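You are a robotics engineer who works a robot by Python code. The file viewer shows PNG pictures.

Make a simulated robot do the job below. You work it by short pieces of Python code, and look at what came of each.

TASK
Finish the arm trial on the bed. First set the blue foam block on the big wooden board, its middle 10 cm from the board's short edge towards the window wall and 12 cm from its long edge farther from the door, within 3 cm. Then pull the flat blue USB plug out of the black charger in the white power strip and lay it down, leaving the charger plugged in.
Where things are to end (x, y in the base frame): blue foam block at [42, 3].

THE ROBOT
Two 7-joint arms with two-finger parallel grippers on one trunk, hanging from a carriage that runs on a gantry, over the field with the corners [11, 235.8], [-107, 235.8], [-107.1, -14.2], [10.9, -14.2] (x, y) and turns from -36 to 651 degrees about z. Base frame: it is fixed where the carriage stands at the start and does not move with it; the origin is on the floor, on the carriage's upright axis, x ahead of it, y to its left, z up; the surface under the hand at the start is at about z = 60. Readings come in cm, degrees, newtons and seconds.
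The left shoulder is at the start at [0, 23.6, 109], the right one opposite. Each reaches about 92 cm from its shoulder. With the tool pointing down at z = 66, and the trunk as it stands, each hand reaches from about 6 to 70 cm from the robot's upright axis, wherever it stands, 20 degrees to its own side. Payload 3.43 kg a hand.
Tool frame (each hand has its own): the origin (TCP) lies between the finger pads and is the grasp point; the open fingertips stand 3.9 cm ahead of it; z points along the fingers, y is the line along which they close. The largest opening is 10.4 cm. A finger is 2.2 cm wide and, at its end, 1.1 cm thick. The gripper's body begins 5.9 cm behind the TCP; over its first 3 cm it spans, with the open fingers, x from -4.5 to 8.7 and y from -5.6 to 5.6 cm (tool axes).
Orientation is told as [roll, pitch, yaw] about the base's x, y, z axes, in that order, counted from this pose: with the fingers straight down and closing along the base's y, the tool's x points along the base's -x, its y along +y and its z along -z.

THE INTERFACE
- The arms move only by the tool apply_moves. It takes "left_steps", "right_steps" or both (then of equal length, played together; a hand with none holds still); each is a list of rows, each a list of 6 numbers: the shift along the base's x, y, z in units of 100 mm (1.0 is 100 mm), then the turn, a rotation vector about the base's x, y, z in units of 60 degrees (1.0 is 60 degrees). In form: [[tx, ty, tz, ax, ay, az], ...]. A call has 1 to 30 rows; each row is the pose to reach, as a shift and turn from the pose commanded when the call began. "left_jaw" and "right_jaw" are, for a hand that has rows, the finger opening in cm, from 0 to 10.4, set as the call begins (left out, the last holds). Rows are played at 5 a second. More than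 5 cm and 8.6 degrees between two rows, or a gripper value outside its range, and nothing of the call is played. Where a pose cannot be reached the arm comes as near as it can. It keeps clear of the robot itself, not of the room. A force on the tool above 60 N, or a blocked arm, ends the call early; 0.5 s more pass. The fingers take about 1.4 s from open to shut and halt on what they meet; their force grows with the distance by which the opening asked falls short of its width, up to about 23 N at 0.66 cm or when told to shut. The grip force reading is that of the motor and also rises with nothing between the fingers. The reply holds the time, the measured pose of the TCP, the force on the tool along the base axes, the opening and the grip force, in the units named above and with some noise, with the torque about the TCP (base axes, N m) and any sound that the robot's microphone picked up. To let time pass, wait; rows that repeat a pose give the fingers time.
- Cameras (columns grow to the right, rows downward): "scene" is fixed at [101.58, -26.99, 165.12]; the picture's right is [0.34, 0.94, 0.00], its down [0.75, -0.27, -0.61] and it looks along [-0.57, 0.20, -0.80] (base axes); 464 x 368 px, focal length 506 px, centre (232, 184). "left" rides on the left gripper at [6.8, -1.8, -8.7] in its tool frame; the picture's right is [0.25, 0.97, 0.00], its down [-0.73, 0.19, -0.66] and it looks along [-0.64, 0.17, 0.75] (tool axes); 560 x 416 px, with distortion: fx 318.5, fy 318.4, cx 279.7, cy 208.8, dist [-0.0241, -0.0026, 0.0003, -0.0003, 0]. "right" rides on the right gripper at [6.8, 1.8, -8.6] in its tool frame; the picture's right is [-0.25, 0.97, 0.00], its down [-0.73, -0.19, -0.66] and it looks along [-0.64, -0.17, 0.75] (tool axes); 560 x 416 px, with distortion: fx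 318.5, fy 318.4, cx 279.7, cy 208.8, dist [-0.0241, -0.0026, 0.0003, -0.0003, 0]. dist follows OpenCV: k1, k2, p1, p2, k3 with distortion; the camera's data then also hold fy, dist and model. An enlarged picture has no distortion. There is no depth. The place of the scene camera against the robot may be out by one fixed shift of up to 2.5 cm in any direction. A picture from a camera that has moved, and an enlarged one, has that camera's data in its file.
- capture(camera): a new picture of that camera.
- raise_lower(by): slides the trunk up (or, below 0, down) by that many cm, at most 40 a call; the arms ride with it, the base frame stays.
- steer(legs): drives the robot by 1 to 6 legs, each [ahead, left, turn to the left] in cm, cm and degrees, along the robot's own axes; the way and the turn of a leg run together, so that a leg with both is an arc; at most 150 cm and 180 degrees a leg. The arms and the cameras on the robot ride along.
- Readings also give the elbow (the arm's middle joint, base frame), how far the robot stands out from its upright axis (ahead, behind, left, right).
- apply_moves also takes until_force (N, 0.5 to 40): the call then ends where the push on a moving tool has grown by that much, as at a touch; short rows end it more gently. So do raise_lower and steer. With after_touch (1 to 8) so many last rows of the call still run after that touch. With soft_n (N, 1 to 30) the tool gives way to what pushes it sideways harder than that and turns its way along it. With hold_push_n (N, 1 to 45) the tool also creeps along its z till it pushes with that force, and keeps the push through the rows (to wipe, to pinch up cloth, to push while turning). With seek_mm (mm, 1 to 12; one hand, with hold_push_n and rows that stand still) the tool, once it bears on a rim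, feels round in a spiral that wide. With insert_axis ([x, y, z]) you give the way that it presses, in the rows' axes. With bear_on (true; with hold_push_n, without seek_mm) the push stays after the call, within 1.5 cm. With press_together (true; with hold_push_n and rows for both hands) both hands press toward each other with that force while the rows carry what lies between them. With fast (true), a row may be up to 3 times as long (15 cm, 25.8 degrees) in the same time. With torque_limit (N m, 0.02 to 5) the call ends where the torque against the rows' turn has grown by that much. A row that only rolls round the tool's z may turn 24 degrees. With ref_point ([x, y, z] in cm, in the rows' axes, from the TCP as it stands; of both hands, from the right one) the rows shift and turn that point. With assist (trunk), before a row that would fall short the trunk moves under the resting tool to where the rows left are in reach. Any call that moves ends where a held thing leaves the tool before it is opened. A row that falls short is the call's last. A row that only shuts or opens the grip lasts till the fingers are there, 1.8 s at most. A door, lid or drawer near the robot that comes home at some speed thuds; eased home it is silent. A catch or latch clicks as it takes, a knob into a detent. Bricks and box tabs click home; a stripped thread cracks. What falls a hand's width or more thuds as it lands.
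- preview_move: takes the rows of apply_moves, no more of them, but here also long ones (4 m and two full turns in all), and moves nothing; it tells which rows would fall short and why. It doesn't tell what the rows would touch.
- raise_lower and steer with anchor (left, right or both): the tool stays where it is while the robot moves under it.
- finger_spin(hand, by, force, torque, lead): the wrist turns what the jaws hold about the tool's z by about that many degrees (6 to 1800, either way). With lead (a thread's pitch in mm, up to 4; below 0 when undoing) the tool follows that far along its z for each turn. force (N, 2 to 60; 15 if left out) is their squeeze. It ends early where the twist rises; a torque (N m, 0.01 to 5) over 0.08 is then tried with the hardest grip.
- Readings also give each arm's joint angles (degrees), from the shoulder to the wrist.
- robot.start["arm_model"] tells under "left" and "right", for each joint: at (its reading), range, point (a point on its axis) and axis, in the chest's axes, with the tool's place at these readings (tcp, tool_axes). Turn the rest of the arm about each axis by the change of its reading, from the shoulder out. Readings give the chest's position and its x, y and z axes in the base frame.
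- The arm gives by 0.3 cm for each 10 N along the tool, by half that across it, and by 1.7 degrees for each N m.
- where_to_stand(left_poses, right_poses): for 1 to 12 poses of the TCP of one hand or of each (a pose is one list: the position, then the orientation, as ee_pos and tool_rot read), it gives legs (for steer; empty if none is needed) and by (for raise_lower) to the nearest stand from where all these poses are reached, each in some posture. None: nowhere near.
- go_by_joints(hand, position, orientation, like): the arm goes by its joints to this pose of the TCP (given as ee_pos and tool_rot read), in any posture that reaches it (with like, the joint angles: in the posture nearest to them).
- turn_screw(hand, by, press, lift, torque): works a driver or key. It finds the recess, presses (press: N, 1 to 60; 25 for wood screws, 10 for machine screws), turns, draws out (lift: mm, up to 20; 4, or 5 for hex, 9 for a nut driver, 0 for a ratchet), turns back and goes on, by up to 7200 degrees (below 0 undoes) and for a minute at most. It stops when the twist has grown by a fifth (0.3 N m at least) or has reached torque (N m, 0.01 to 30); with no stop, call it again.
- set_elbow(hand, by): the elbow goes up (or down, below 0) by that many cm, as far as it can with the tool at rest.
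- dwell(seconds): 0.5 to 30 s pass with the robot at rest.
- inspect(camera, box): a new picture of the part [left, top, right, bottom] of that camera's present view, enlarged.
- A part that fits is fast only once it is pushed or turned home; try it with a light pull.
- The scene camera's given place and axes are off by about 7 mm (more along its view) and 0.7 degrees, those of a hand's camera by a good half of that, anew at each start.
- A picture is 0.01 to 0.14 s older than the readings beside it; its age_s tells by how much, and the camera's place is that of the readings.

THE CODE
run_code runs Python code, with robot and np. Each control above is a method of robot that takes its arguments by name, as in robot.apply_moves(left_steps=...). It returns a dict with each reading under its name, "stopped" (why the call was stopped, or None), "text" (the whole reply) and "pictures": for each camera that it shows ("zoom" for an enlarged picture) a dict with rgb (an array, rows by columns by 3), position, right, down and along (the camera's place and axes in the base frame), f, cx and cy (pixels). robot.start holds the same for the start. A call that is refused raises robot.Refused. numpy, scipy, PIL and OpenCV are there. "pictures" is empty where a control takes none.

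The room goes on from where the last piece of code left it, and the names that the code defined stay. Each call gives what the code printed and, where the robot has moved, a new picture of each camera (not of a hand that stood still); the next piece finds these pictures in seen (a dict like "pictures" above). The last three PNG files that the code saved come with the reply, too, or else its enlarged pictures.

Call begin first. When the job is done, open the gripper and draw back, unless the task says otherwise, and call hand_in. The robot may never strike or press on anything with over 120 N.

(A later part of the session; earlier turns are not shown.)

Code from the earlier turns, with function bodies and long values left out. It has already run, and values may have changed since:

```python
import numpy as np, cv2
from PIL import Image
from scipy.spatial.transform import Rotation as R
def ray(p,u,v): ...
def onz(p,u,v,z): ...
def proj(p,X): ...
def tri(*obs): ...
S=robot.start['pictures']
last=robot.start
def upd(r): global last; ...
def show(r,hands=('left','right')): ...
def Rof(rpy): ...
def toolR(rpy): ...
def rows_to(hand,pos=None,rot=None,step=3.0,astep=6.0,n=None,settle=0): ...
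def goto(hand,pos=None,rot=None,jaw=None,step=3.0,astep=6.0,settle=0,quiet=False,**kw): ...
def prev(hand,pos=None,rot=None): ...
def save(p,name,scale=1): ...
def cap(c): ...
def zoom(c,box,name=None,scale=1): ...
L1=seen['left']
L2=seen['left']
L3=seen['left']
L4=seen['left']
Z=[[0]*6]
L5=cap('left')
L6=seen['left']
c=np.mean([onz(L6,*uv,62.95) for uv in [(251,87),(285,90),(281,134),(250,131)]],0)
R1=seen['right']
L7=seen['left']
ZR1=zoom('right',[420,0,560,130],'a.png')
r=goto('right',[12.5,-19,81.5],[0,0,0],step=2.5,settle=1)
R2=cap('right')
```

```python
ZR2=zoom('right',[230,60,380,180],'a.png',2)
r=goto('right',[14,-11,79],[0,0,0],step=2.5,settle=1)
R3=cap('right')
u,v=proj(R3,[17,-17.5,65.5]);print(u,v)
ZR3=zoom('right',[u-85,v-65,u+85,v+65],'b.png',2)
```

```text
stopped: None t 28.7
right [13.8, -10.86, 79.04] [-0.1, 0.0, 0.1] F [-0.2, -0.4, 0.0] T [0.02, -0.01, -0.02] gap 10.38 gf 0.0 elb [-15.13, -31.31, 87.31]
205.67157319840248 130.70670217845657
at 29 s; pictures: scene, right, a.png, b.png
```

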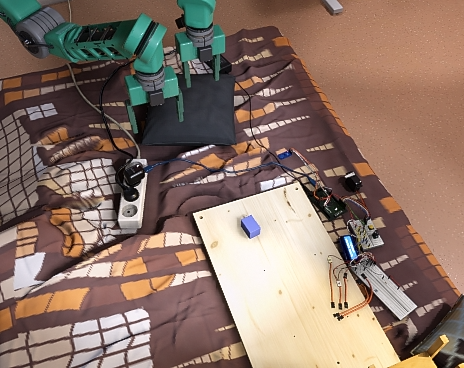

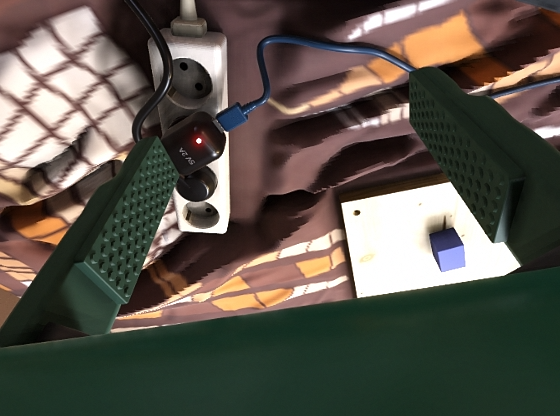

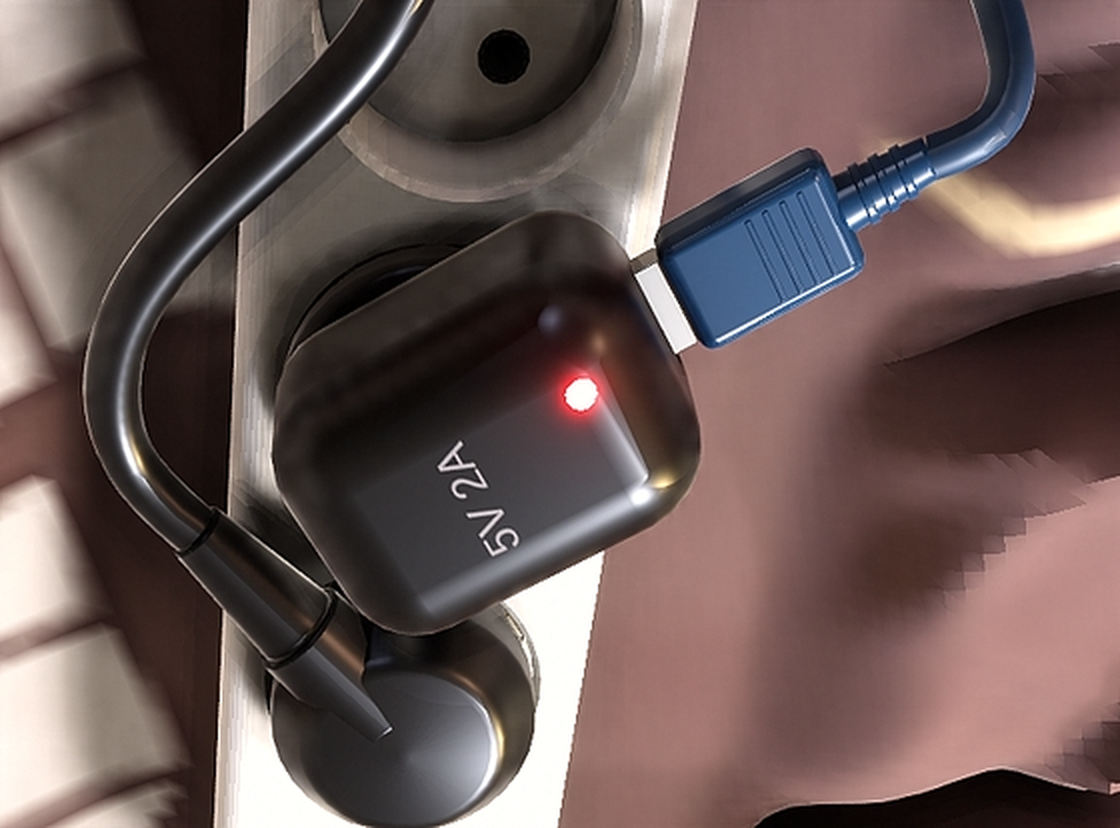

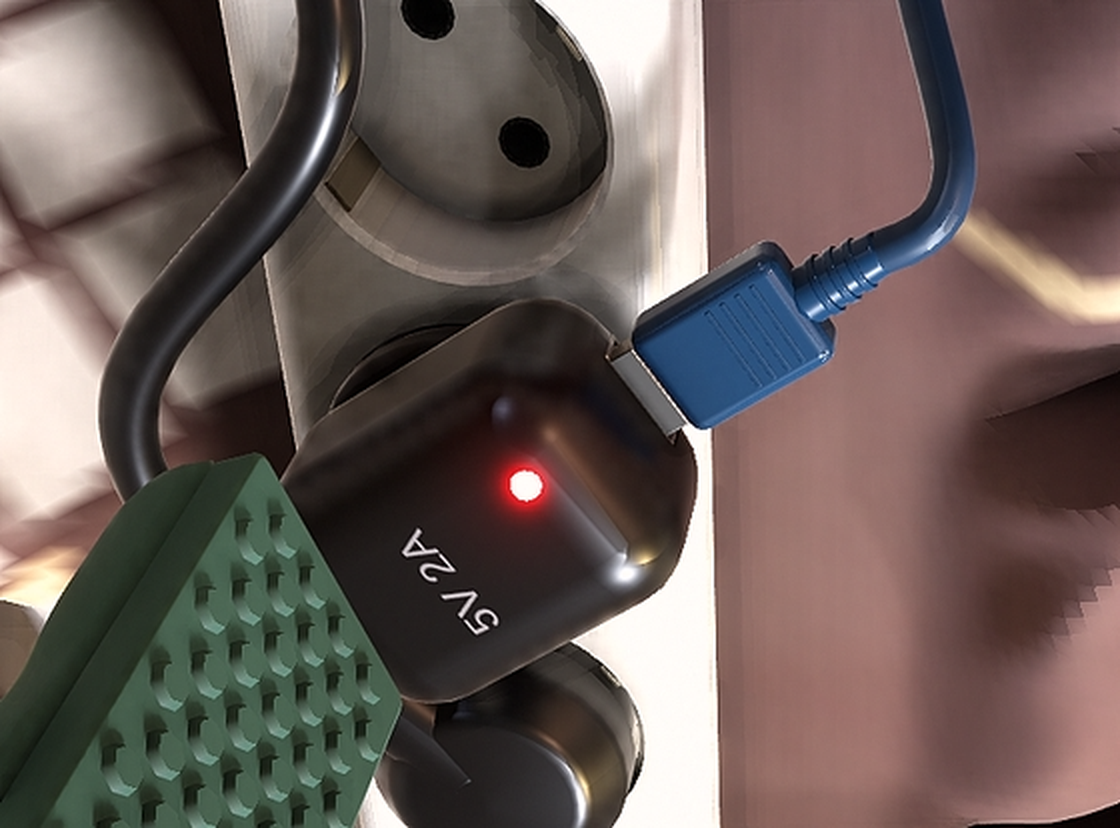

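```python
def t2(a,b,A=None,B=None): 
    A=A or ZR2;B=B or ZR3
    return tri((A,a[0]/2-0.25,a[1]/2-0.25),(B,b[0]/2-0.25,b[1]/2-0.25))
F={'led':((581,394),(526,485)),'Atip':((460,443),(419,530)),'5':((517,543),(497,620)),
'shell top -x at plug':((658,263),(631,347)),'shell top +x at plug':((696,343),(686,421)),
'shell top -x at charger':((635,274),(611,359)),'shell top +x at charger':((677,354),(668,433)),
'rib1a':((748,221),(706,311)),'rib1b':((783,304),(760,388)),'rib4a':((799,192),(752,281)),'rib4b':((833,276),(805,359)),
'plug top back -x':((822,168),(772,257)),'plug top back +x':((860,265),(832,350)),'plug top front +x':((712,346),(704,428)),
'hole':((503,56),(524,143)),'blackplug tip':((390,731),(470,781)),'relief end':((930,157),(877,254))}
for k,(a,b) in F.items(): print(k,t2(a,b))
print(tri((R2,422,195),(R3,356.5,212)))
print('strip corners',tri((R2,299,213),(R3,228,233)),tri((R2,327,22),(R3,224,38)))
```

```text
led (array([ 17.02, -17.84,  66.72]), [0.07, 0.07])
Atip (array([ 17.24, -19.33,  66.74]), [0.07, 0.07])
5 (array([ 18.67, -18.96,  66.74]), [0.06, 0.06])
shell top -x at plug (array([ 16.58, -16.67,  64.61]), [0.05, 0.05])
shell top +x at plug (array([ 17.71, -16.39,  64.57]), [0.05, 0.05])
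shell top -x at charger (array([ 16.64, -16.96,  64.63]), [0.06, 0.06])
shell top +x at charger (array([ 17.76, -16.64,  64.66]), [0.05, 0.05])
rib1a (array([ 16.3 , -15.56,  64.77]), [0.06, 0.06])
rib1b (array([ 17.45, -15.29,  64.68]), [0.06, 0.06])
rib4a (array([ 16.14, -14.92,  64.64]), [0.04, 0.04])
rib4b (array([ 17.29, -14.65,  64.56]), [0.05, 0.05])
plug top back -x (array([ 15.97, -14.61,  64.54]), [0.04, 0.04])
plug top back +x (array([ 17.29, -14.3 ,  64.47]), [0.06, 0.06])
plug top front +x (array([ 17.84, -16.2 ,  64.55]), [0.07, 0.07])
hole (array([ 14.86, -18.05,  61.24]), [0.08, 0.08])
blackplug tip (array([ 22.2 , -21.46,  64.71]), [0.07, 0.07])
relief end (array([ 16.21, -13.37,  64.53]), [0.08, 0.08])
(array([33.28, -6.63, 60.32]), [0.02, 0.02])
strip corners (array([ 30.95, -21.41,  62.12]), [0.12, 0.12]) (array([ 12.1 , -14.84,  60.46]), [0.02, 0.02])
at 29 s; pictures: none, as the robot has not moved
```

```python
def curve(A,pa,B,pb,s=2):
    pb=np.array(pb,float);P=np.concatenate([np.linspace(pb[i],pb[i+1],30) for i in range(len(pb)-1)])
    for a in pa:
        best=min((tri((A,a[0]/s,a[1]/s),(B,q[0]/s,q[1]/s)) for q in P),key=lambda t:abs(t[1][0]-0.06)+(10 if not 57<t[0][2]<70 else 0))
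        print(a,best)
curve(ZR2,[(390,15),(330,100),(240,180),(150,260),(112,370),(125,450)],ZR3,[(330,0),(330,80),(305,160),(240,240),(165,320),(130,400),(140,480)])
a_=np.array([-0.25,0.968,0]);b_=np.array([0.968,0.25,0]);O=np.array([17.17,-16.78,0])
def ab(X): X=np.array(X)-O;return np.array([X@a_,X@b_,X[2]]).round(2)
for k,(p,q) in F.items(): print(k,ab(t2(p,q)[0]))
print('outline')
for nm,P,uv in [('+x side',ZR2,(560,578)),('+x side',ZR2,(470,618)),('-x side',ZR2,(420,272)),('back',ZR2,(300,540)),('back',ZR2,(330,595)),('+x side',ZR3,(560,645))]:
    print(nm,[ab(onz(P,uv[0]/2,uv[1]/2,z)) for z in (63,64,65,66,66.5)])
```

```text
(390, 15) (array([ 13.07, -19.11,  64.11]), [0.06, 0.06])
(330, 100) (array([ 13.73, -19.96,  64.77]), [0.06, 0.06])
(240, 180) (array([ 14.67, -21.42,  63.37]), [0.06, 0.06])
(150, 260) (array([ 15.34, -22.82,  63.34]), [0.06, 0.06])
(112, 370) (array([ 16.32, -23.6 ,  64.07]), [0.05, 0.05])
(125, 450) (array([ 16.96, -23.62,  64.66]), [0.21, 0.21])
led [-0.99 -0.41 66.72]
Atip [-2.49 -0.57 66.74]
5 [-2.49  0.91 66.74]
shell top -x at plug [ 0.25 -0.54 64.61]
shell top +x at plug [ 0.24  0.62 64.57]
shell top -x at charger [-4.000e-02 -5.600e-01  6.463e+01]
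shell top +x at charger [-1.000e-02  6.100e-01  6.466e+01]
rib1a [ 1.4  -0.54 64.77]
rib1b [ 1.37  0.64 64.68]
rib4a [ 2.06 -0.53 64.64]
rib4b [ 2.03  0.65 64.56]
plug top back -x [ 2.4  -0.62 64.54]
plug top back +x [ 2.37  0.74 64.47]
plug top front +x [ 0.39  0.79 64.55]
hole [-0.65 -2.55 61.24]
blackplug tip [-5.79  3.7  64.71]
relief end [ 3.54 -0.08 64.53]
outline
+x side [array([-2.96,  3.55, 63.  ]), array([-2.76,  3.01, 64.  ]), array([-2.56,  2.47, 65.  ]), array([-2.37,  1.93, 66.  ]), array([-2.27,  1.66, 66.5 ])]
+x side [array([-4.37,  3.5 , 63.  ]), array([-4.12,  2.96, 64.  ]), array([-3.87,  2.43, 65.  ]), array([-3.63,  1.89, 66.  ]), array([-3.5 ,  1.62, 66.5 ])]
-x side [array([-2.58, -1.3 , 63.  ]), array([-2.4 , -1.66, 64.  ]), array([-2.21, -2.02, 65.  ]), array([-2.03, -2.38, 66.  ]), array([-1.94, -2.56, 66.5 ])]
back [array([-5.87,  1.24, 63.  ]), array([-5.57,  0.79, 64.  ]), array([-5.26,  0.33, 65.  ]), array([-4.96, -0.12, 66.  ]), array([-4.81, -0.35, 66.5 ])]
back [array([-5.94,  2.2 , 63.  ]), array([-5.63,  1.71, 64.  ]), array([-5.33,  1.22, 65.  ]), array([-5.02,  0.73, 66.  ]), array([-4.87,  0.48, 66.5 ])]
+x side [array([-4.19,  3.29, 63.  ]), array([-3.62,  2.85, 64.  ]), array([-3.05,  2.41, 65.  ]), array([-2.48,  1.98, 66.  ]), array([-2.2 ,  1.76, 66.5 ])]
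at 29 s; pictures: none, as the robot has not moved
```

```python
a_=a_/np.linalg.norm(a_);b_=b_/np.linalg.norm(b_);ez=np.array([0,0,1.])
def P(a,b,z): return O+a*a_+b*b_+z*ez
def rot(psi,th): return (R.from_rotvec(b_*th,degrees=True)*R.from_euler('z',psi,degrees=True)).as_euler('xyz',degrees=True)
def tcp_for(tip,rpy): return np.array(tip)-3.9*toolR(rpy)[:,2]
def pose(tip,rpy): return [float(x) for x in np.r_[tcp_for(tip,rpy),rpy]]
print(last['right_joint angles'],last['left_joint angles'])
for psi,th in [(104.5,25),(104.5,35),(-75.5,45)]:
    rp=rot(psi,th);print('R',psi,th,np.round(pose(P(-2.2,0,64.6),rp),1))
    prev('right',tcp_for(P(-2.2,0,64.6),rp),rp)
    lp=rot(-75.5,-20)
    print(robot.where_to_stand(right_poses=[pose(P(-2.2,0,64.6),rp),pose(P(-2.2,0,70),rp)],left_poses=[pose(P(1.5,0,63.7),lp),pose(P(1.5,0,70),lp)])['text'])
```

```text
[-35.1, -26.2, 75.2, 67.3, 111.5, 157.7, 146.6] [-16.8, -65.4, 82.4, 101.5, 105.3, 164.8, 122.3]
R 104.5 25 [ 18.1 -20.5  68.1  -0.  -25.  104.5]
every row is in reach
legs: [[0.0, 0.0, -15.0]]
by: 0.0
R 104.5 35 [ 18.3 -21.1  67.8  -0.  -35.  104.5]
every row is in reach
legs: [[0.0, 0.0, -15.0]]
by: 0.0
R -75.5 45 [ 18.4 -21.6  67.4   0.   45.  -75.5]
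right hand would fall short: row 9, 10, 11, 12, 13, 14, 15 (row 9: joint 6, 7 at its end (1 is at the shoulder); short by 0.4 cm and 3.0 degrees; another posture of the arm reaches the last pose; with assist the robot looks for a place from which the rows are in reach)
legs: [[0.0, 0.0, -15.0]]
by: 0.0
at 29 s; pictures: scene
```

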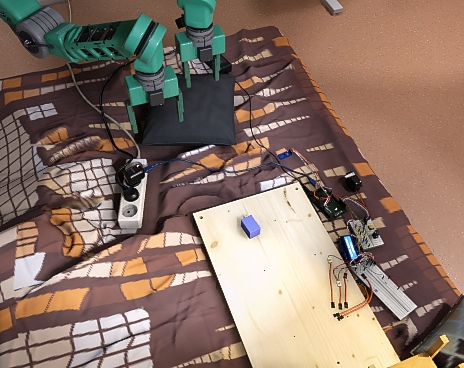

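```python
r=goto('right',[16,-22,80],[0,0,20],step=3,jaw=6.0)
r=upd(robot.steer(legs=[[0,0,-15]]));show(r);print(r['robot x, y, heading'])
RP=rot(104.5,25);LP=rot(-75.5,-22)
prev('right',tcp_for(P(-4,0,71),RP),RP)
```

```text
stopped: None t 30.2
right [16.22, -22.16, 79.95] [0.2, 0.2, 19.8] F [-0.1, 0.5, 0.1] T [0.01, -0.04, 0.0] gap 5.97 gf 0.0 elb [-17.38, -34.33, 88.99]
stopped: None t 31.3
left [9.04, -4.38, 81.54] [-0.3, 0.0, -14.6] F [-0.6, -0.2, 0.3] T [0.02, -0.02, 0.0] gap 6.46 gf 0.0 elb [-20.56, 14.04, 88.66]
right [12.21, -31.56, 79.96] [0.2, 0.1, 4.6] F [-0.4, 0.0, 0.2] T [0.02, -0.01, 0.03] gap 5.97 gf 0.1 elb [-23.37, -34.61, 88.91]
[-21.15, -12.23, -15.3]
every row is in reach
at 31 s; pictures: scene, right, left
```

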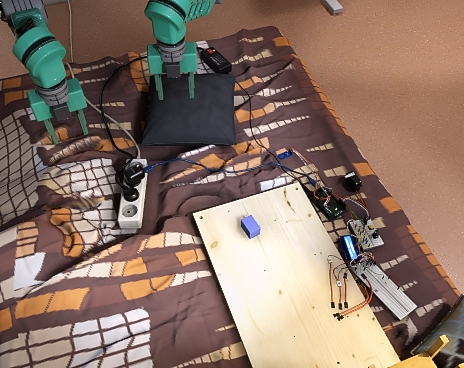

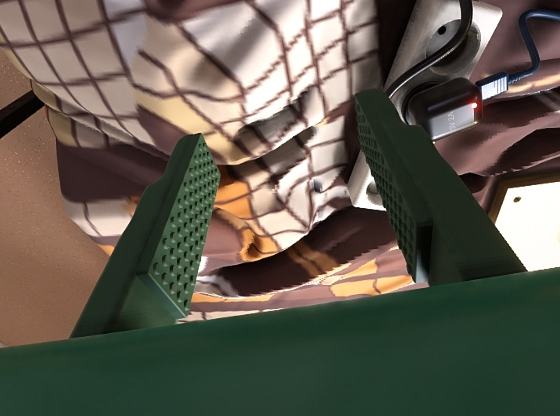

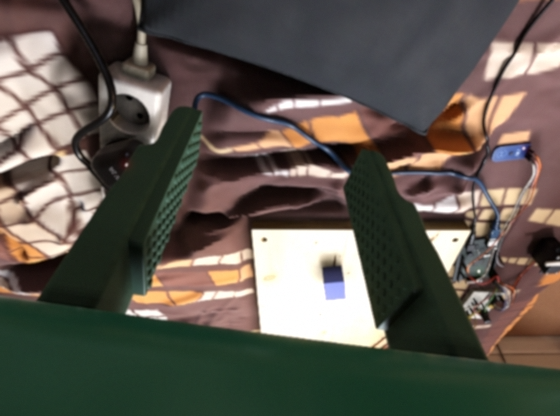

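```python
r=goto('right',tcp_for(P(-5.2,0,71),RP),RP,step=2.5,settle=1);print(r['right_joint angles'])
R4=cap('right')
prev('left',tcp_for(P(5,0,71),LP),LP)
```

```text
stopped: None t 35.3
right [18.94, -23.31, 74.58] [-0.1, -25.0, 104.9] F [0.1, 0.0, 0.0] T [-0.02, -0.03, 0.0] gap 5.97 gf 0.0 elb [-16.02, -34.28, 88.87]
[-18.3, -15.8, 72.3, 47.0, 154.1, 136.5, 33.7]
every row is in reach
at 35 s; pictures: scene, right
```

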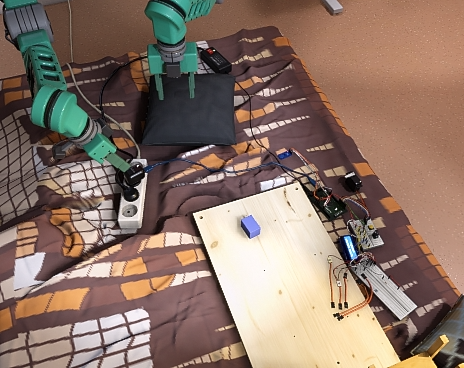

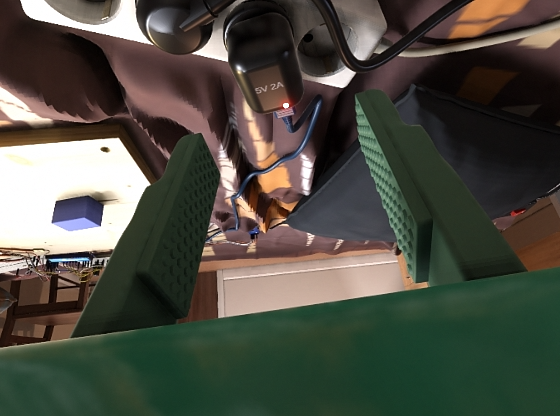

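```python
r=goto('left',tcp_for(P(6,0,71),LP),LP,step=2.5,settle=1,jaw=4.5);print(r['left_joint angles'])
L8=cap('left')
u,v=proj(L8,P(0,0,65));print(u,v)
ZL8=zoom('left',[u-90,max(0,v-70),u+90,max(0,v-70)+135],'a.png',2)
ZR4=zoom('right',[130,0,390,140],'b.png',2)
print('led',proj(ZR4,[17.02,-17.84,66.72])*2,proj(ZL8,[17.02,-17.84,66.72])*2)
```

```text
stopped: None t 38.2
left [15.31, -9.74, 74.66] [0.1, -21.9, -75.5] F [0.3, 0.2, 0.5] T [-0.03, -0.01, 0.0] gap 4.48 gf 0.2 elb [-19.59, 12.72, 82.43]
[-9.2, -40.5, 47.8, 107.1, 153.9, 123.9, 90.6]
267.60745945941744 128.2928241477542
led [699.79440231 544.79081197] [494.80110538 596.84749543]
at 38 s; pictures: scene, left, a.png, b.png
```

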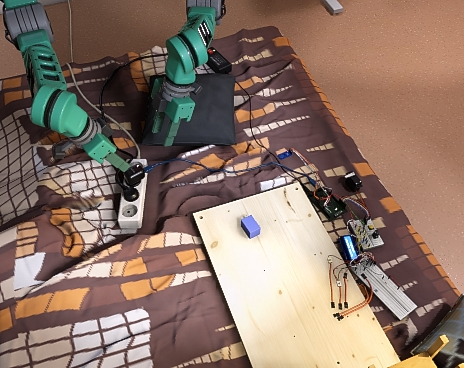

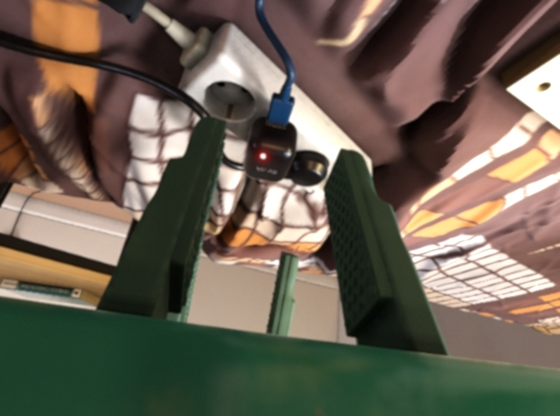

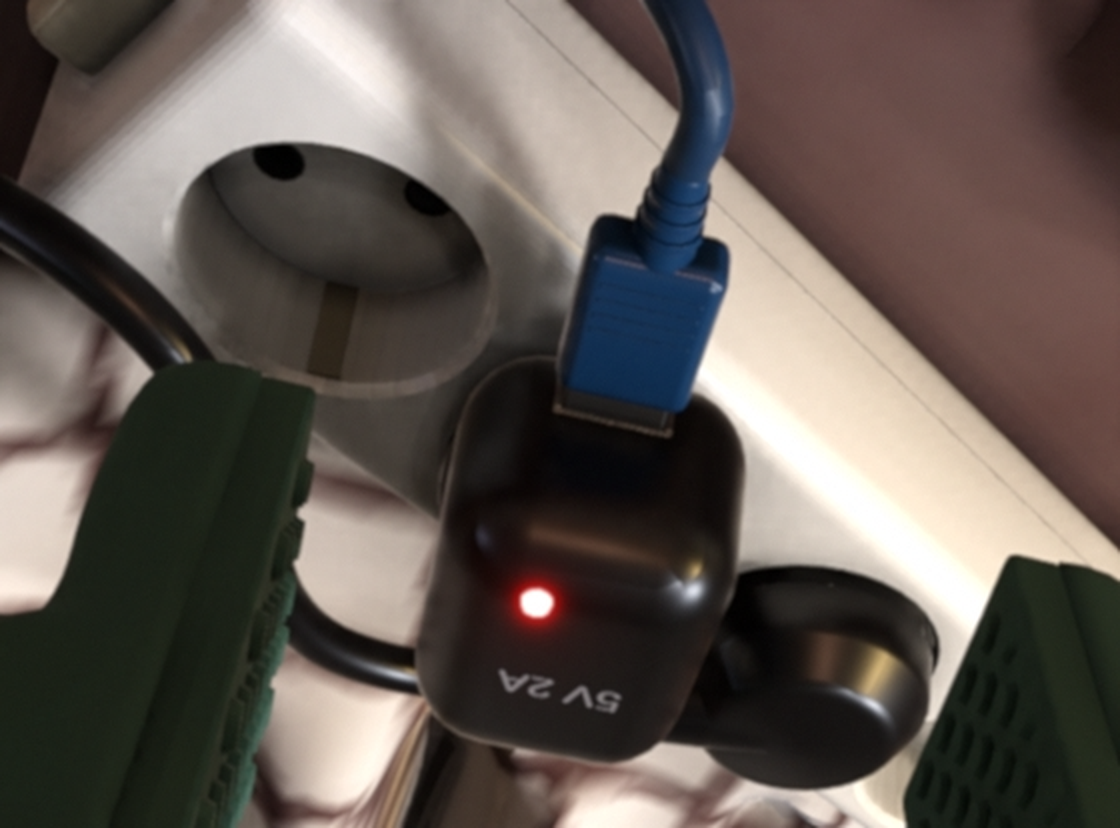

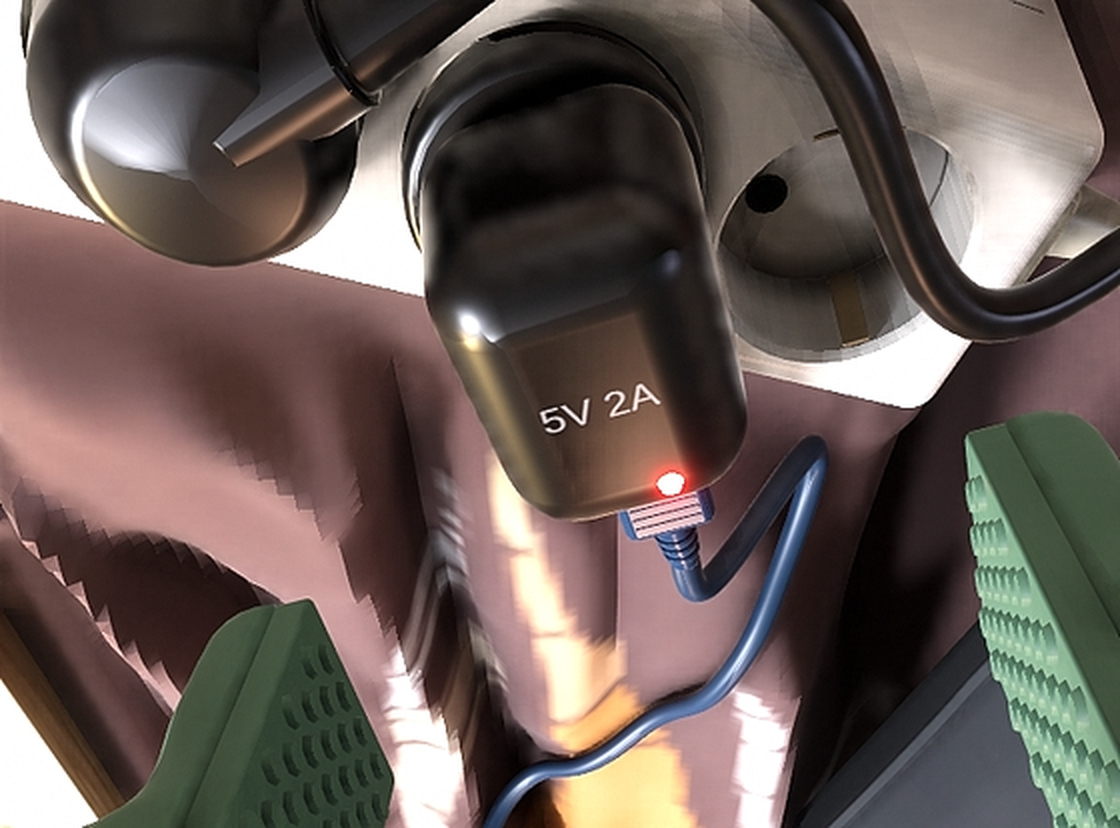

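```python
def toolpt(hand,v,r=None):
    r=r or last;return np.array(r[hand+'_ee_pos'])+toolR(r[hand+'_tool_rot'])@np.array(v,float)
def overlay(p,pts,name,s=2):
    im=cv2.resize(p['rgb'],None,fx=s,fy=s,interpolation=cv2.INTER_CUBIC)
    im=(255*(im/255.)**0.7).astype(np.uint8)
    for X in pts:
        u,v=(proj(p,X)+0.5)*s;cv2.drawMarker(im,(int(u),int(v)),(255,255,0),cv2.MARKER_CROSS,14,1)
    Image.fromarray(im).save(name)
st1=last
ZF={}
for h,nm in(('right','a.png'),('left','b.png')):
    g=last[h+'_finger_gap']/2
    pts=[toolpt(h,[x,y,3.9]) for x in(1.1,-1.1) for y in(-g,g)]
    z=zoom(h,[165,50,395,220]);ZF[h]=z
    overlay(z,pts,nm);print(h,[((proj(z,X)+.5)*2).round() for X in pts])
```

```text
right [array([195., 409.]), array([854., 244.]), array([284., 603.]), array([885., 468.])]
left [array([330., 304.]), array([822., 424.]), array([294., 519.]), array([742., 618.])]
at 38 s; pictures: a.png, b.png
```

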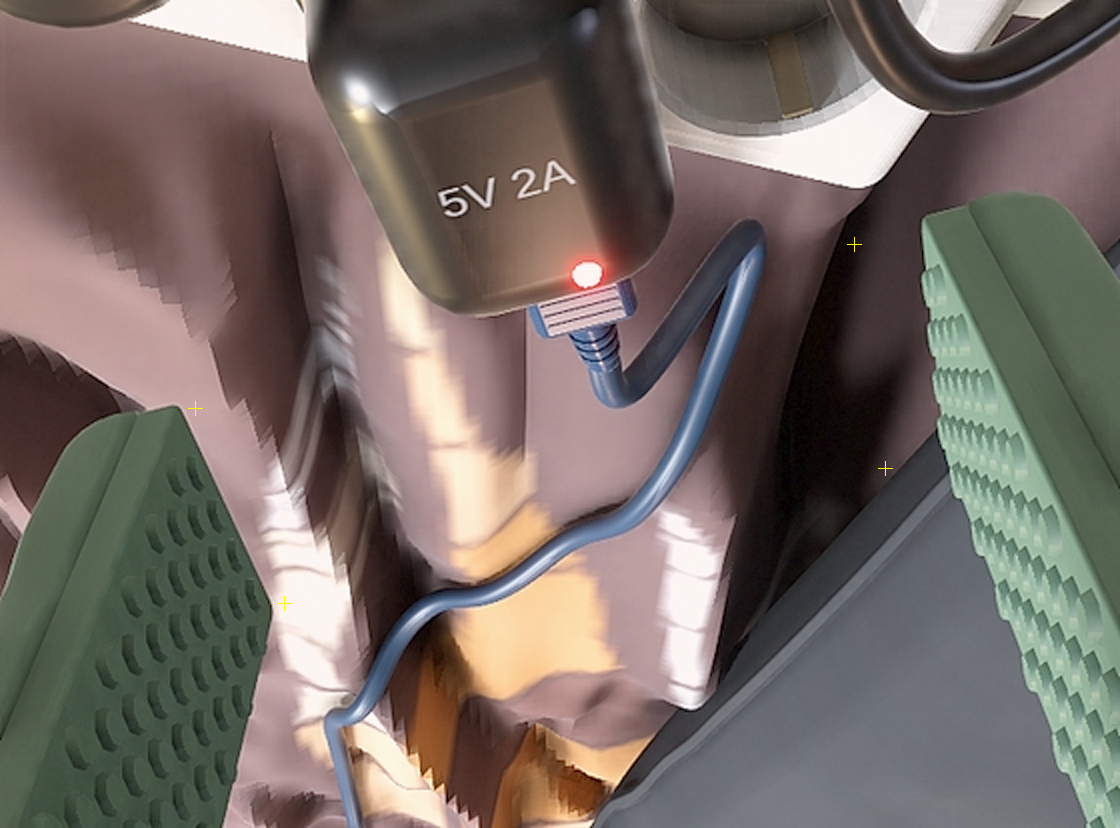

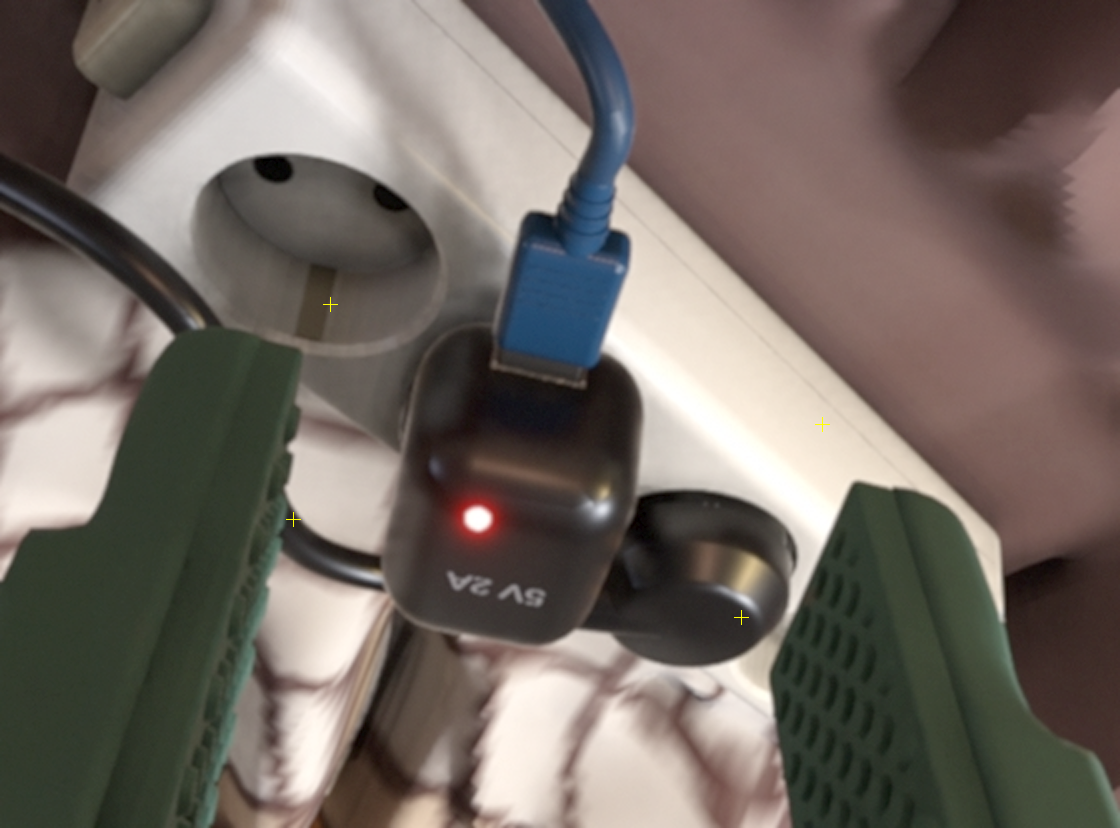

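```python
from scipy.optimize import least_squares
def corr(p,c):
    M=np.c_[p['right'],p['down'],p['along']];q=dict(p)
    q['position']=p['position']+M@c[:3];M2=M@R.from_rotvec(c[3:],degrees=True).as_matrix()
    q['right'],q['down'],q['along']=M2.T;return q
h2=lambda u,v:(u/2-.25,v/2-.25)
obs=[]
for k,(p,q) in F.items():
    if k in('relief end','hole'):continue
    obs+=[(k,'right',ZR2,h2(*p)),(k,'right',ZR3,h2(*q))]
obs+=[('led','right',ZR4,h2(671,483)),('Atip','right',ZR4,h2(658,402)),('5','right',ZR4,h2(545,432)),('blackplug tip','right',ZR4,h2(226,153)),
('led','right',ZR1,(392,230)),('led','left',ZL8,h2(536,602)),('Atip','left',ZL8,h2(499,670)),('5','left',ZL8,h2(618,692)),
('shell top -x at charger','left',ZL8,h2(557,408)),('shell top +x at charger','left',ZL8,h2(669,433)),
('rib4a','right',ZR4,h2(702,518)),('rib4b','right',ZR4,h2(636,533)),('rib4a','right',ZR1,(479,140)),('rib4b','right',ZR1,(483,181)),
('bh','right',R2,(422,195)),('bh','right',R3,(356.5,212)),('bh','right',R4,(104.5,149.5)),('bh','left',L8,(544,87)),
('k1','left',S['left'],(185,84)),('k1','left',L1,(333,80)),('k1','left',L2,(505.5,8.5)),('k1','left',L5,(216.5,183)),('k1','left',L6,(238.5,186.5)),
('k2','left',S['left'],(178,207)),('k2','left',L1,(285.5,231)),('k2','left',L3,(330,162)),('k2','left',L4,(349,236.5))]
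obs=[o for o in obs if o[0]!='5']
names=sorted({o[0] for o in obs})
X0=np.array([tri(*[(o[2],*o[3]) for o in obs if o[0]==n])[0] for n in names])
fo=[('right',1.1,-1,(178,405)),('right',1.1,1,(923,216)),('right',-1.1,-1,(272,610)),('left',1.1,-1,(302,350)),('left',1.1,1,(855,483)),('left',-1.1,1,(772,680))]
def res(x):
    C={'right':x[:6],'left':x[6:12]};e,wx,dz=x[12:15];X=x[15:].reshape(-1,3);out=[]
    for n,h,p,uv in obs:
        q=corr(p,C[h]);Y=X[names.index(n)];d=np.linalg.norm(Y-q['position'])
        out+=list((proj(q,Y)-uv)/p['f']*d/(0.05+0.003*d))
    for h,xx,s,uv in fo:
        q=corr(ZF[h],C[h]);Y=toolpt(h,[xx*wx,s*(st1[h+'_finger_gap']/2+e),3.9+dz],st1)
        out+=list((proj(q,Y)-h2(*uv))/q['f']*14/0.04)
    for c in C.values(): out+=list(c[:3]/0.35)+list(c[3:]/0.4)
    out+=[(e-0.2)/0.2,(wx-1)/0.08,dz/0.15]
    return np.array(out)
sol=least_squares(res,np.r_[np.zeros(12),0.2,1,0,X0.ravel()],loss='soft_l1')
x=sol.x;CC={'right':x[:6],'left':x[6:12]};print(CC,x[12:15]);W=dict(zip(names,x[15:].reshape(-1,3)))
for n in names: print(n,W[n].round(2),ab(W[n]))
rr=res(x);print([(o[0],o[1],rr[2*i:2*i+2].round(1)) for i,o in enumerate(obs) if abs(rr[2*i:2*i+2]).max()>1.3]);print(rr[2*len(obs):].round(1))
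```

```text
{'right': array([-0.28224436, -0.00563723,  0.63097643, -0.05352638,  0.23159625,
        0.50210668]), 'left': array([-0.01774339, -0.55894033,  0.28871159, -0.38898697, -0.09720342,
        0.04134398])} [ 0.20096572  1.00273325 -0.15675331]
Atip [ 17.74 -19.6   66.02] [-2.87 -0.15 66.02]
bh [34.09 -6.77 59.44] [ 5.46 18.89 59.44]
blackplug tip [ 22.78 -21.82  63.89] [-6.28  4.17 63.89]
k1 [52.67  2.34 59.75] [ 9.64 39.15 59.75]
k2 [69.55  2.45 59.42] [ 5.52 55.53 59.42]
led [ 17.5  -18.08  66.01] [-1.340e+00 -1.000e-02  6.601e+01]
plug top back +x [ 17.67 -14.51  64.06] [ 2.07  1.05 64.06]
plug top back -x [ 16.35 -14.82  64.12] [ 2.11 -0.3  64.12]
plug top front +x [ 18.21 -16.41  64.12] [ 0.09  1.1  64.12]
rib1a [ 16.68 -15.76  64.34] [ 1.11 -0.22 64.34]
rib1b [ 17.83 -15.5   64.26] [ 1.07  0.96 64.26]
rib4a [ 16.63 -15.15  64.03] [ 1.71 -0.12 64.03]
rib4b [ 17.72 -14.85  64.06] [ 1.73  1.01 64.06]
shell top +x at charger [ 18.34 -16.89  63.87] [-0.4   1.1  63.87]
shell top +x at plug [ 18.09 -16.6   64.13] [-5.000e-02  9.300e-01  6.413e+01]
shell top -x at charger [ 17.11 -17.2   63.94] [-0.39 -0.17 63.94]
shell top -x at plug [ 16.96 -16.88  64.17] [-4.000e-02 -2.300e-01  6.417e+01]
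[]
[-0.6  0.4 -0.3 -0.5 -0.   0.2  0.1  0.4  0.2 -0.1 -0.3 -1.1 -0.8 -0.
  1.8 -0.1  0.6  1.3 -0.1 -1.6  0.8 -1.  -0.2  0.1  0.   0.  -1. ]
at 38 s; pictures: none, as the robot has not moved
```

```python
cR=lambda p:corr(p,CC['right']);cL=lambda p:corr(p,CC['left'])
O=O-0.37*a_+0.42*b_
print('strip top',tri((cL(ZL8),*h2(326,376)),(cR(ZR3),*h2(337,197))))
print('holes',tri((cL(ZL8),*h2(428,195)),(cR(ZR3),*h2(524,143))),tri((cL(ZL8),*h2(279,160)),(cR(ZR3),*h2(428,14))))
s1=tri((cR(ZR2),*h2(503,56)),(cR(ZR3),*h2(524,143)));print(s1)
curve(cR(ZR4),[(800,30),(865,140),(920,270),(990,315)],cR(ZR2),[(410,0),(390,30),(330,100),(240,180),(150,260),(112,370),(125,450),(190,530)])
r=goto('right',tcp_for(P(-3.6,0,67.0),RP),RP,step=1.5,jaw=5.0,settle=1)
R5=cR(cap('right'))
g=1.75
overlay(R5,[P(a,b,z) for a in(-4.9,0) for b in(-g,g) for z in (65.2,)]+[W['led']],'a.png')
```

```text
strip top (array([ 15.02, -20.48,  61.89]), [0.03, 0.03])
holes (array([ 15.4 , -18.37,  60.36]), [0.01, 0.01]) (array([ 13.57, -18.87,  60.37]), [0.0, 0.0])
(array([ 15.25, -18.22,  60.78]), [0.05, 0.05])
(800, 30) (array([ 15.3 , -21.09,  61.02]), [0.06, 0.06])
(865, 140) (array([ 14.64, -20.66,  62.73]), [0.06, 0.06])
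(920, 270) (array([ 14.06, -20.18,  64.57]), [0.06, 0.06])
(990, 315) (array([ 13.77, -20.82,  66.3 ]), [0.06, 0.06])
stopped: None t 39.3
right [19.06, -22.08, 70.41] [0.4, -25.1, 104.1] F [-0.4, -0.3, 0.4] T [-0.01, 0.0, -0.01] gap 4.93 gf 0.0 elb [-16.18, -33.81, 87.69]
at 39 s; pictures: scene, right, a.png
```

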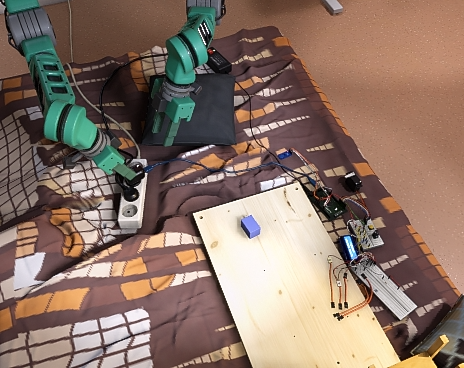

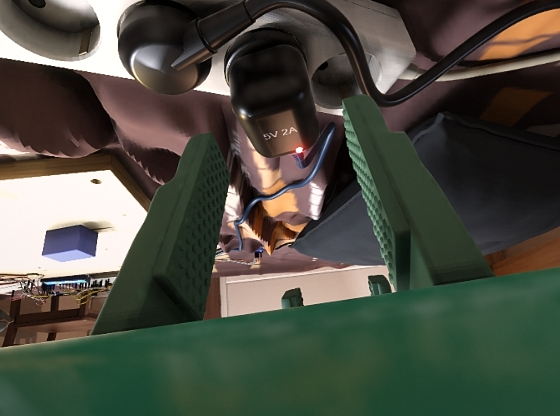

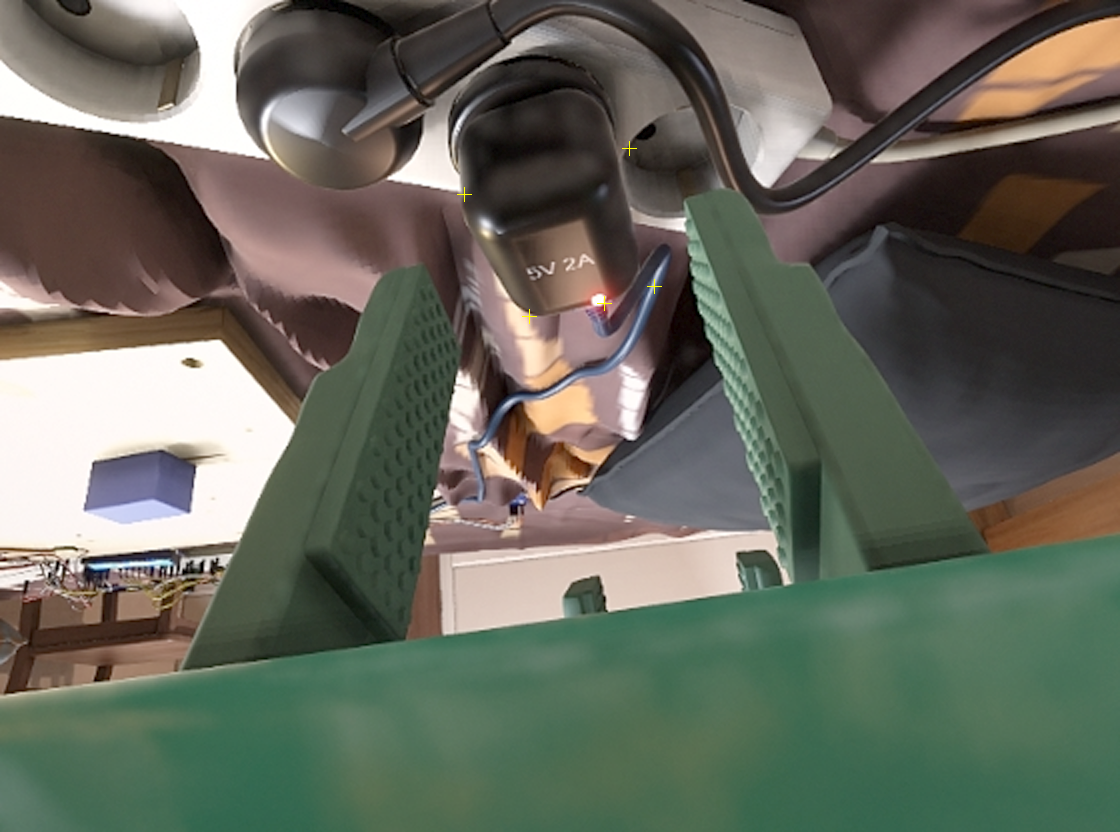

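```python
r=goto('right',tcp_for(P(-3.0,0.1,65.7),RP),RP,step=0.5,jaw=4.4,settle=1,until_force=3)
save(cap('right'),'a.png',2)
if not r['stopped']:
    r=goto('right',tcp_for(P(-2.4,0.1,64.2),RP),RP,step=0.4,settle=1,until_force=3)
print(ab(toolpt('right',[0,0,3.9])))
save(cap('left'),'b.png',2)
```

```text
stopped: None t 40.4
right [18.8, -21.65, 69.3] [-0.2, -25.3, 104.9] F [0.5, -0.2, 0.2] T [0.0, -0.06, 0.01] gap 4.34 gf 0.0 elb [-16.71, -33.87, 87.21]
stopped: None t 41.8
right [18.7, -20.72, 67.66] [0.1, -24.8, 104.1] F [-0.5, 0.3, -0.1] T [0.0, 0.04, 0.0] gap 4.34 gf 0.0 elb [-16.67, -33.64, 86.6]
[-2.19  0.08 64.12]
at 42 s; pictures: scene, right, a.png, b.png
```

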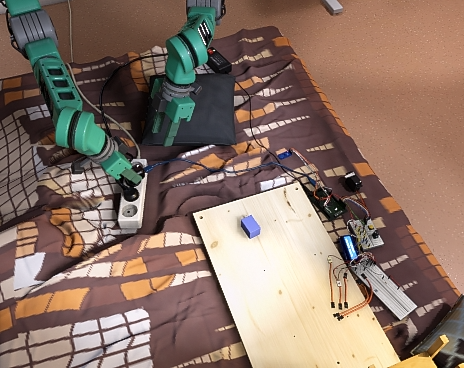

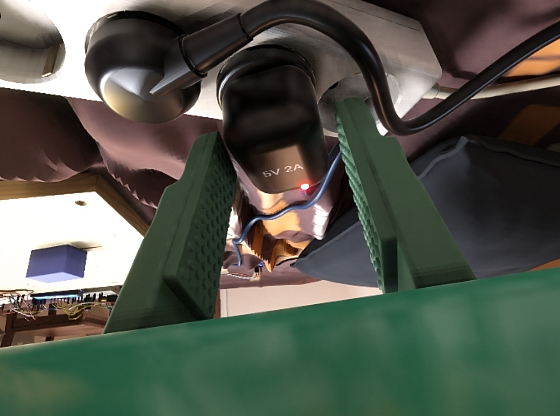

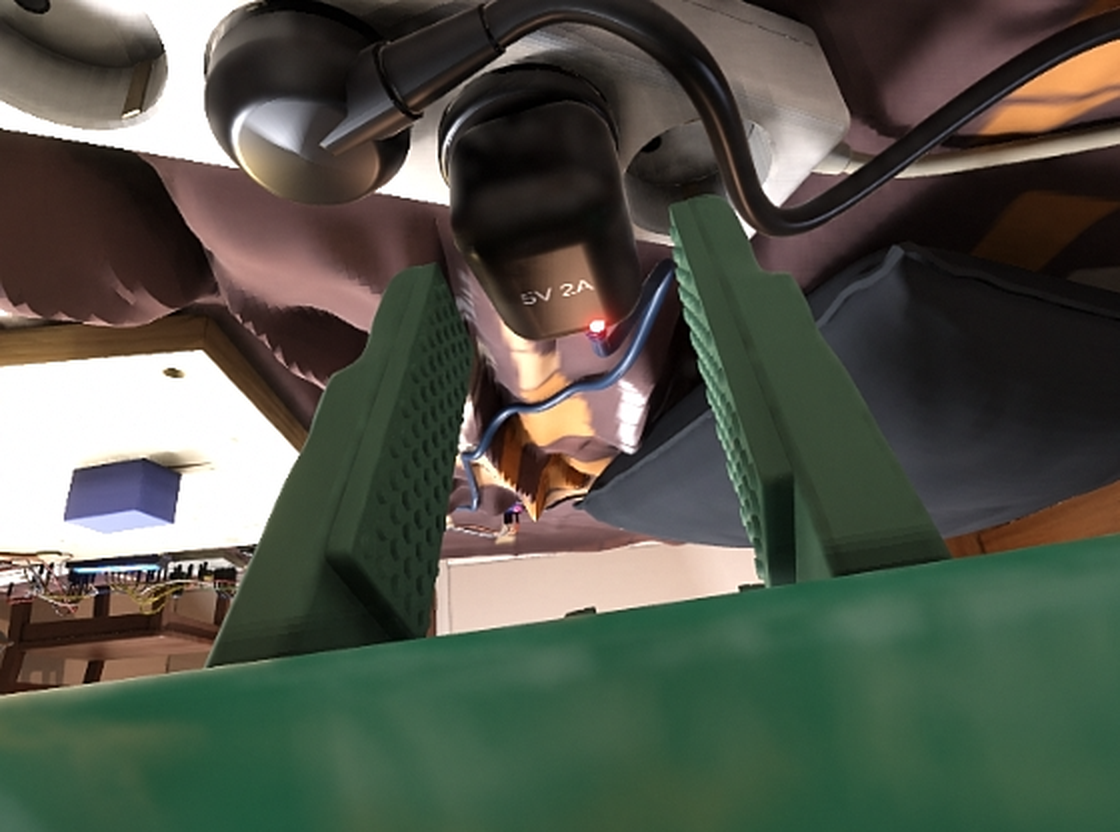

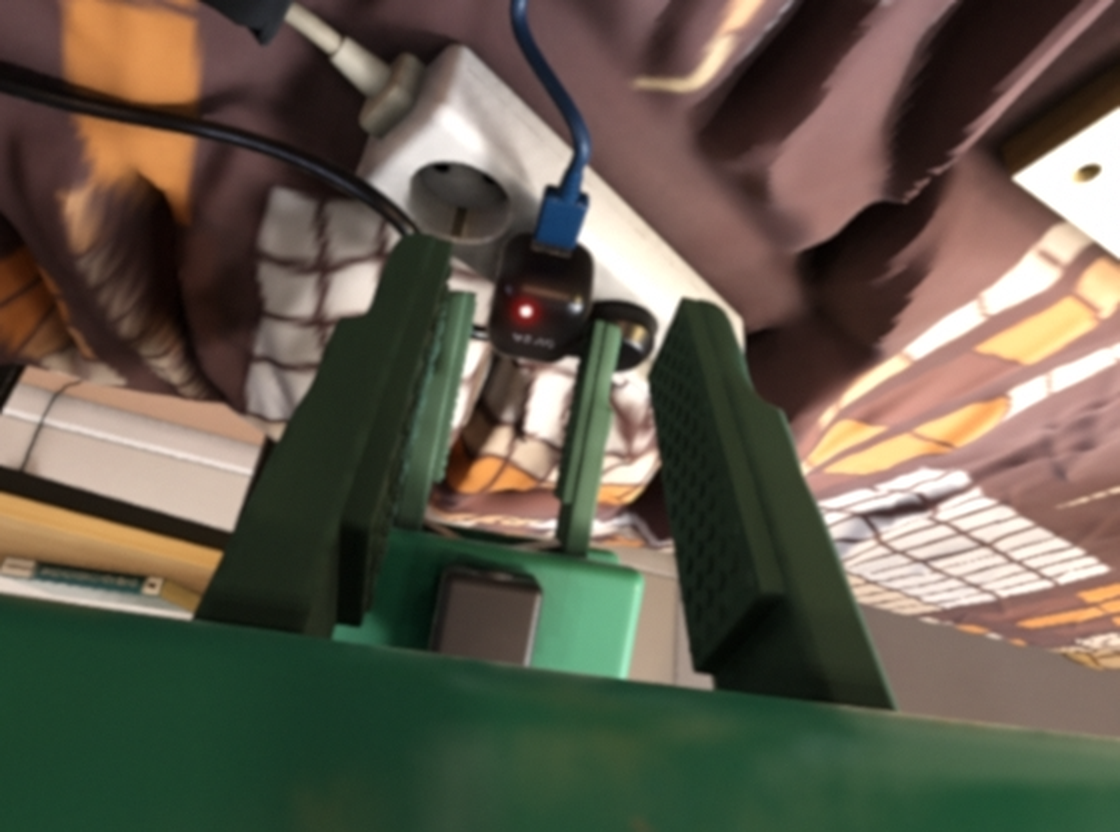

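```python
r=goto('right',tcp_for(P(-2.25,0.1,63.75),RP),RP,step=0.25,settle=1,until_force=3)
for j in (3.7,3.2):
    r=upd(robot.apply_moves(right_steps=Z*4,right_jaw=j));show(r,('right',))
print(ab(toolpt('right',[0,0,3.9])))
```

```text
stopped: None t 42.6
right [18.93, -20.86, 67.32] [0.1, -25.0, 104.6] F [-0.3, -0.9, -0.3] T [0.01, 0.02, 0.02] gap 4.34 gf 0.0 elb [-16.56, -33.58, 86.65]
stopped: None t 44.0
right [18.91, -20.86, 67.32] [0.1, -25.0, 104.7] F [-0.2, 0.3, -0.5] T [0.05, 0.02, 0.0] gap 3.68 gf 0.1 elb [-16.56, -33.58, 86.65]
stopped: None t 45.4
right [18.91, -20.88, 67.26] [0.1, -24.9, 104.9] F [0.5, -0.1, -0.4] T [0.0, 0.0, 0.02] gap 3.38 gf 4.7 elb [-16.56, -33.58, 86.65]
[-2.39  0.22 63.72]
at 45 s; pictures: scene, right
```

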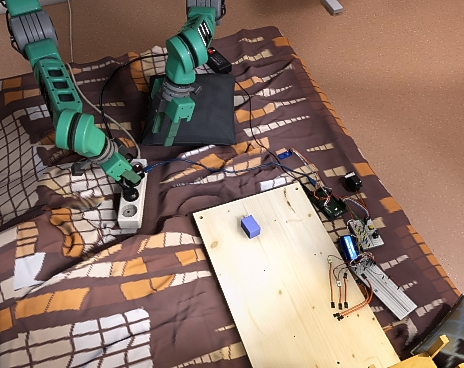

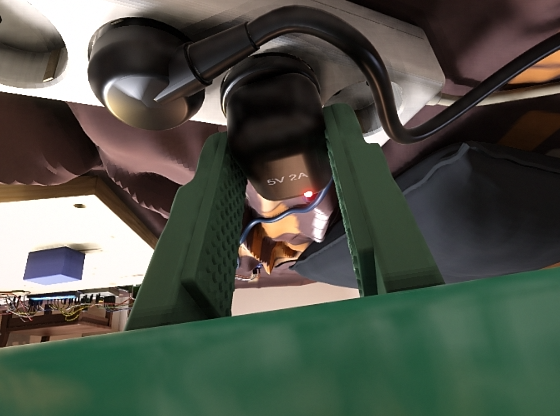

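```python
r=upd(robot.apply_moves(right_steps=Z*4,right_jaw=2.5));show(r,('right',))
prev('left',tcp_for(P(1.55,0,63.0),LP),LP)
r=goto('left',tcp_for(P(2.7,0,66),LP),LP,step=1.2,jaw=3.0,settle=1,until_force=4)
L9=cL(zoom('left',[190,60,380,200]))
overlay(L9,[W[k] for k in ['led','plug top back +x','plug top back -x','shell top +x at charger','shell top -x at charger']],'a.png')
print(ab(toolpt('left',[0,0,3.9])))
```

```text
stopped: None t 46.8
right [18.91, -20.88, 67.25] [0.1, -24.9, 104.9] F [-1.3, -0.4, 0.3] T [-0.03, -0.01, 0.02] gap 3.38 gf 21.3 elb [-16.56, -33.58, 86.65]
every row is in reach
stopped: None t 49.6
left [16.67, -12.97, 69.61] [0.2, -21.9, -75.6] F [-0.1, 0.5, -0.4] T [-0.03, 0.01, 0.01] gap 2.98 gf 0.1 elb [-17.84, 12.29, 81.05]
[2.730e+00 6.000e-02 6.599e+01]
at 50 s; pictures: scene, left, a.png
```

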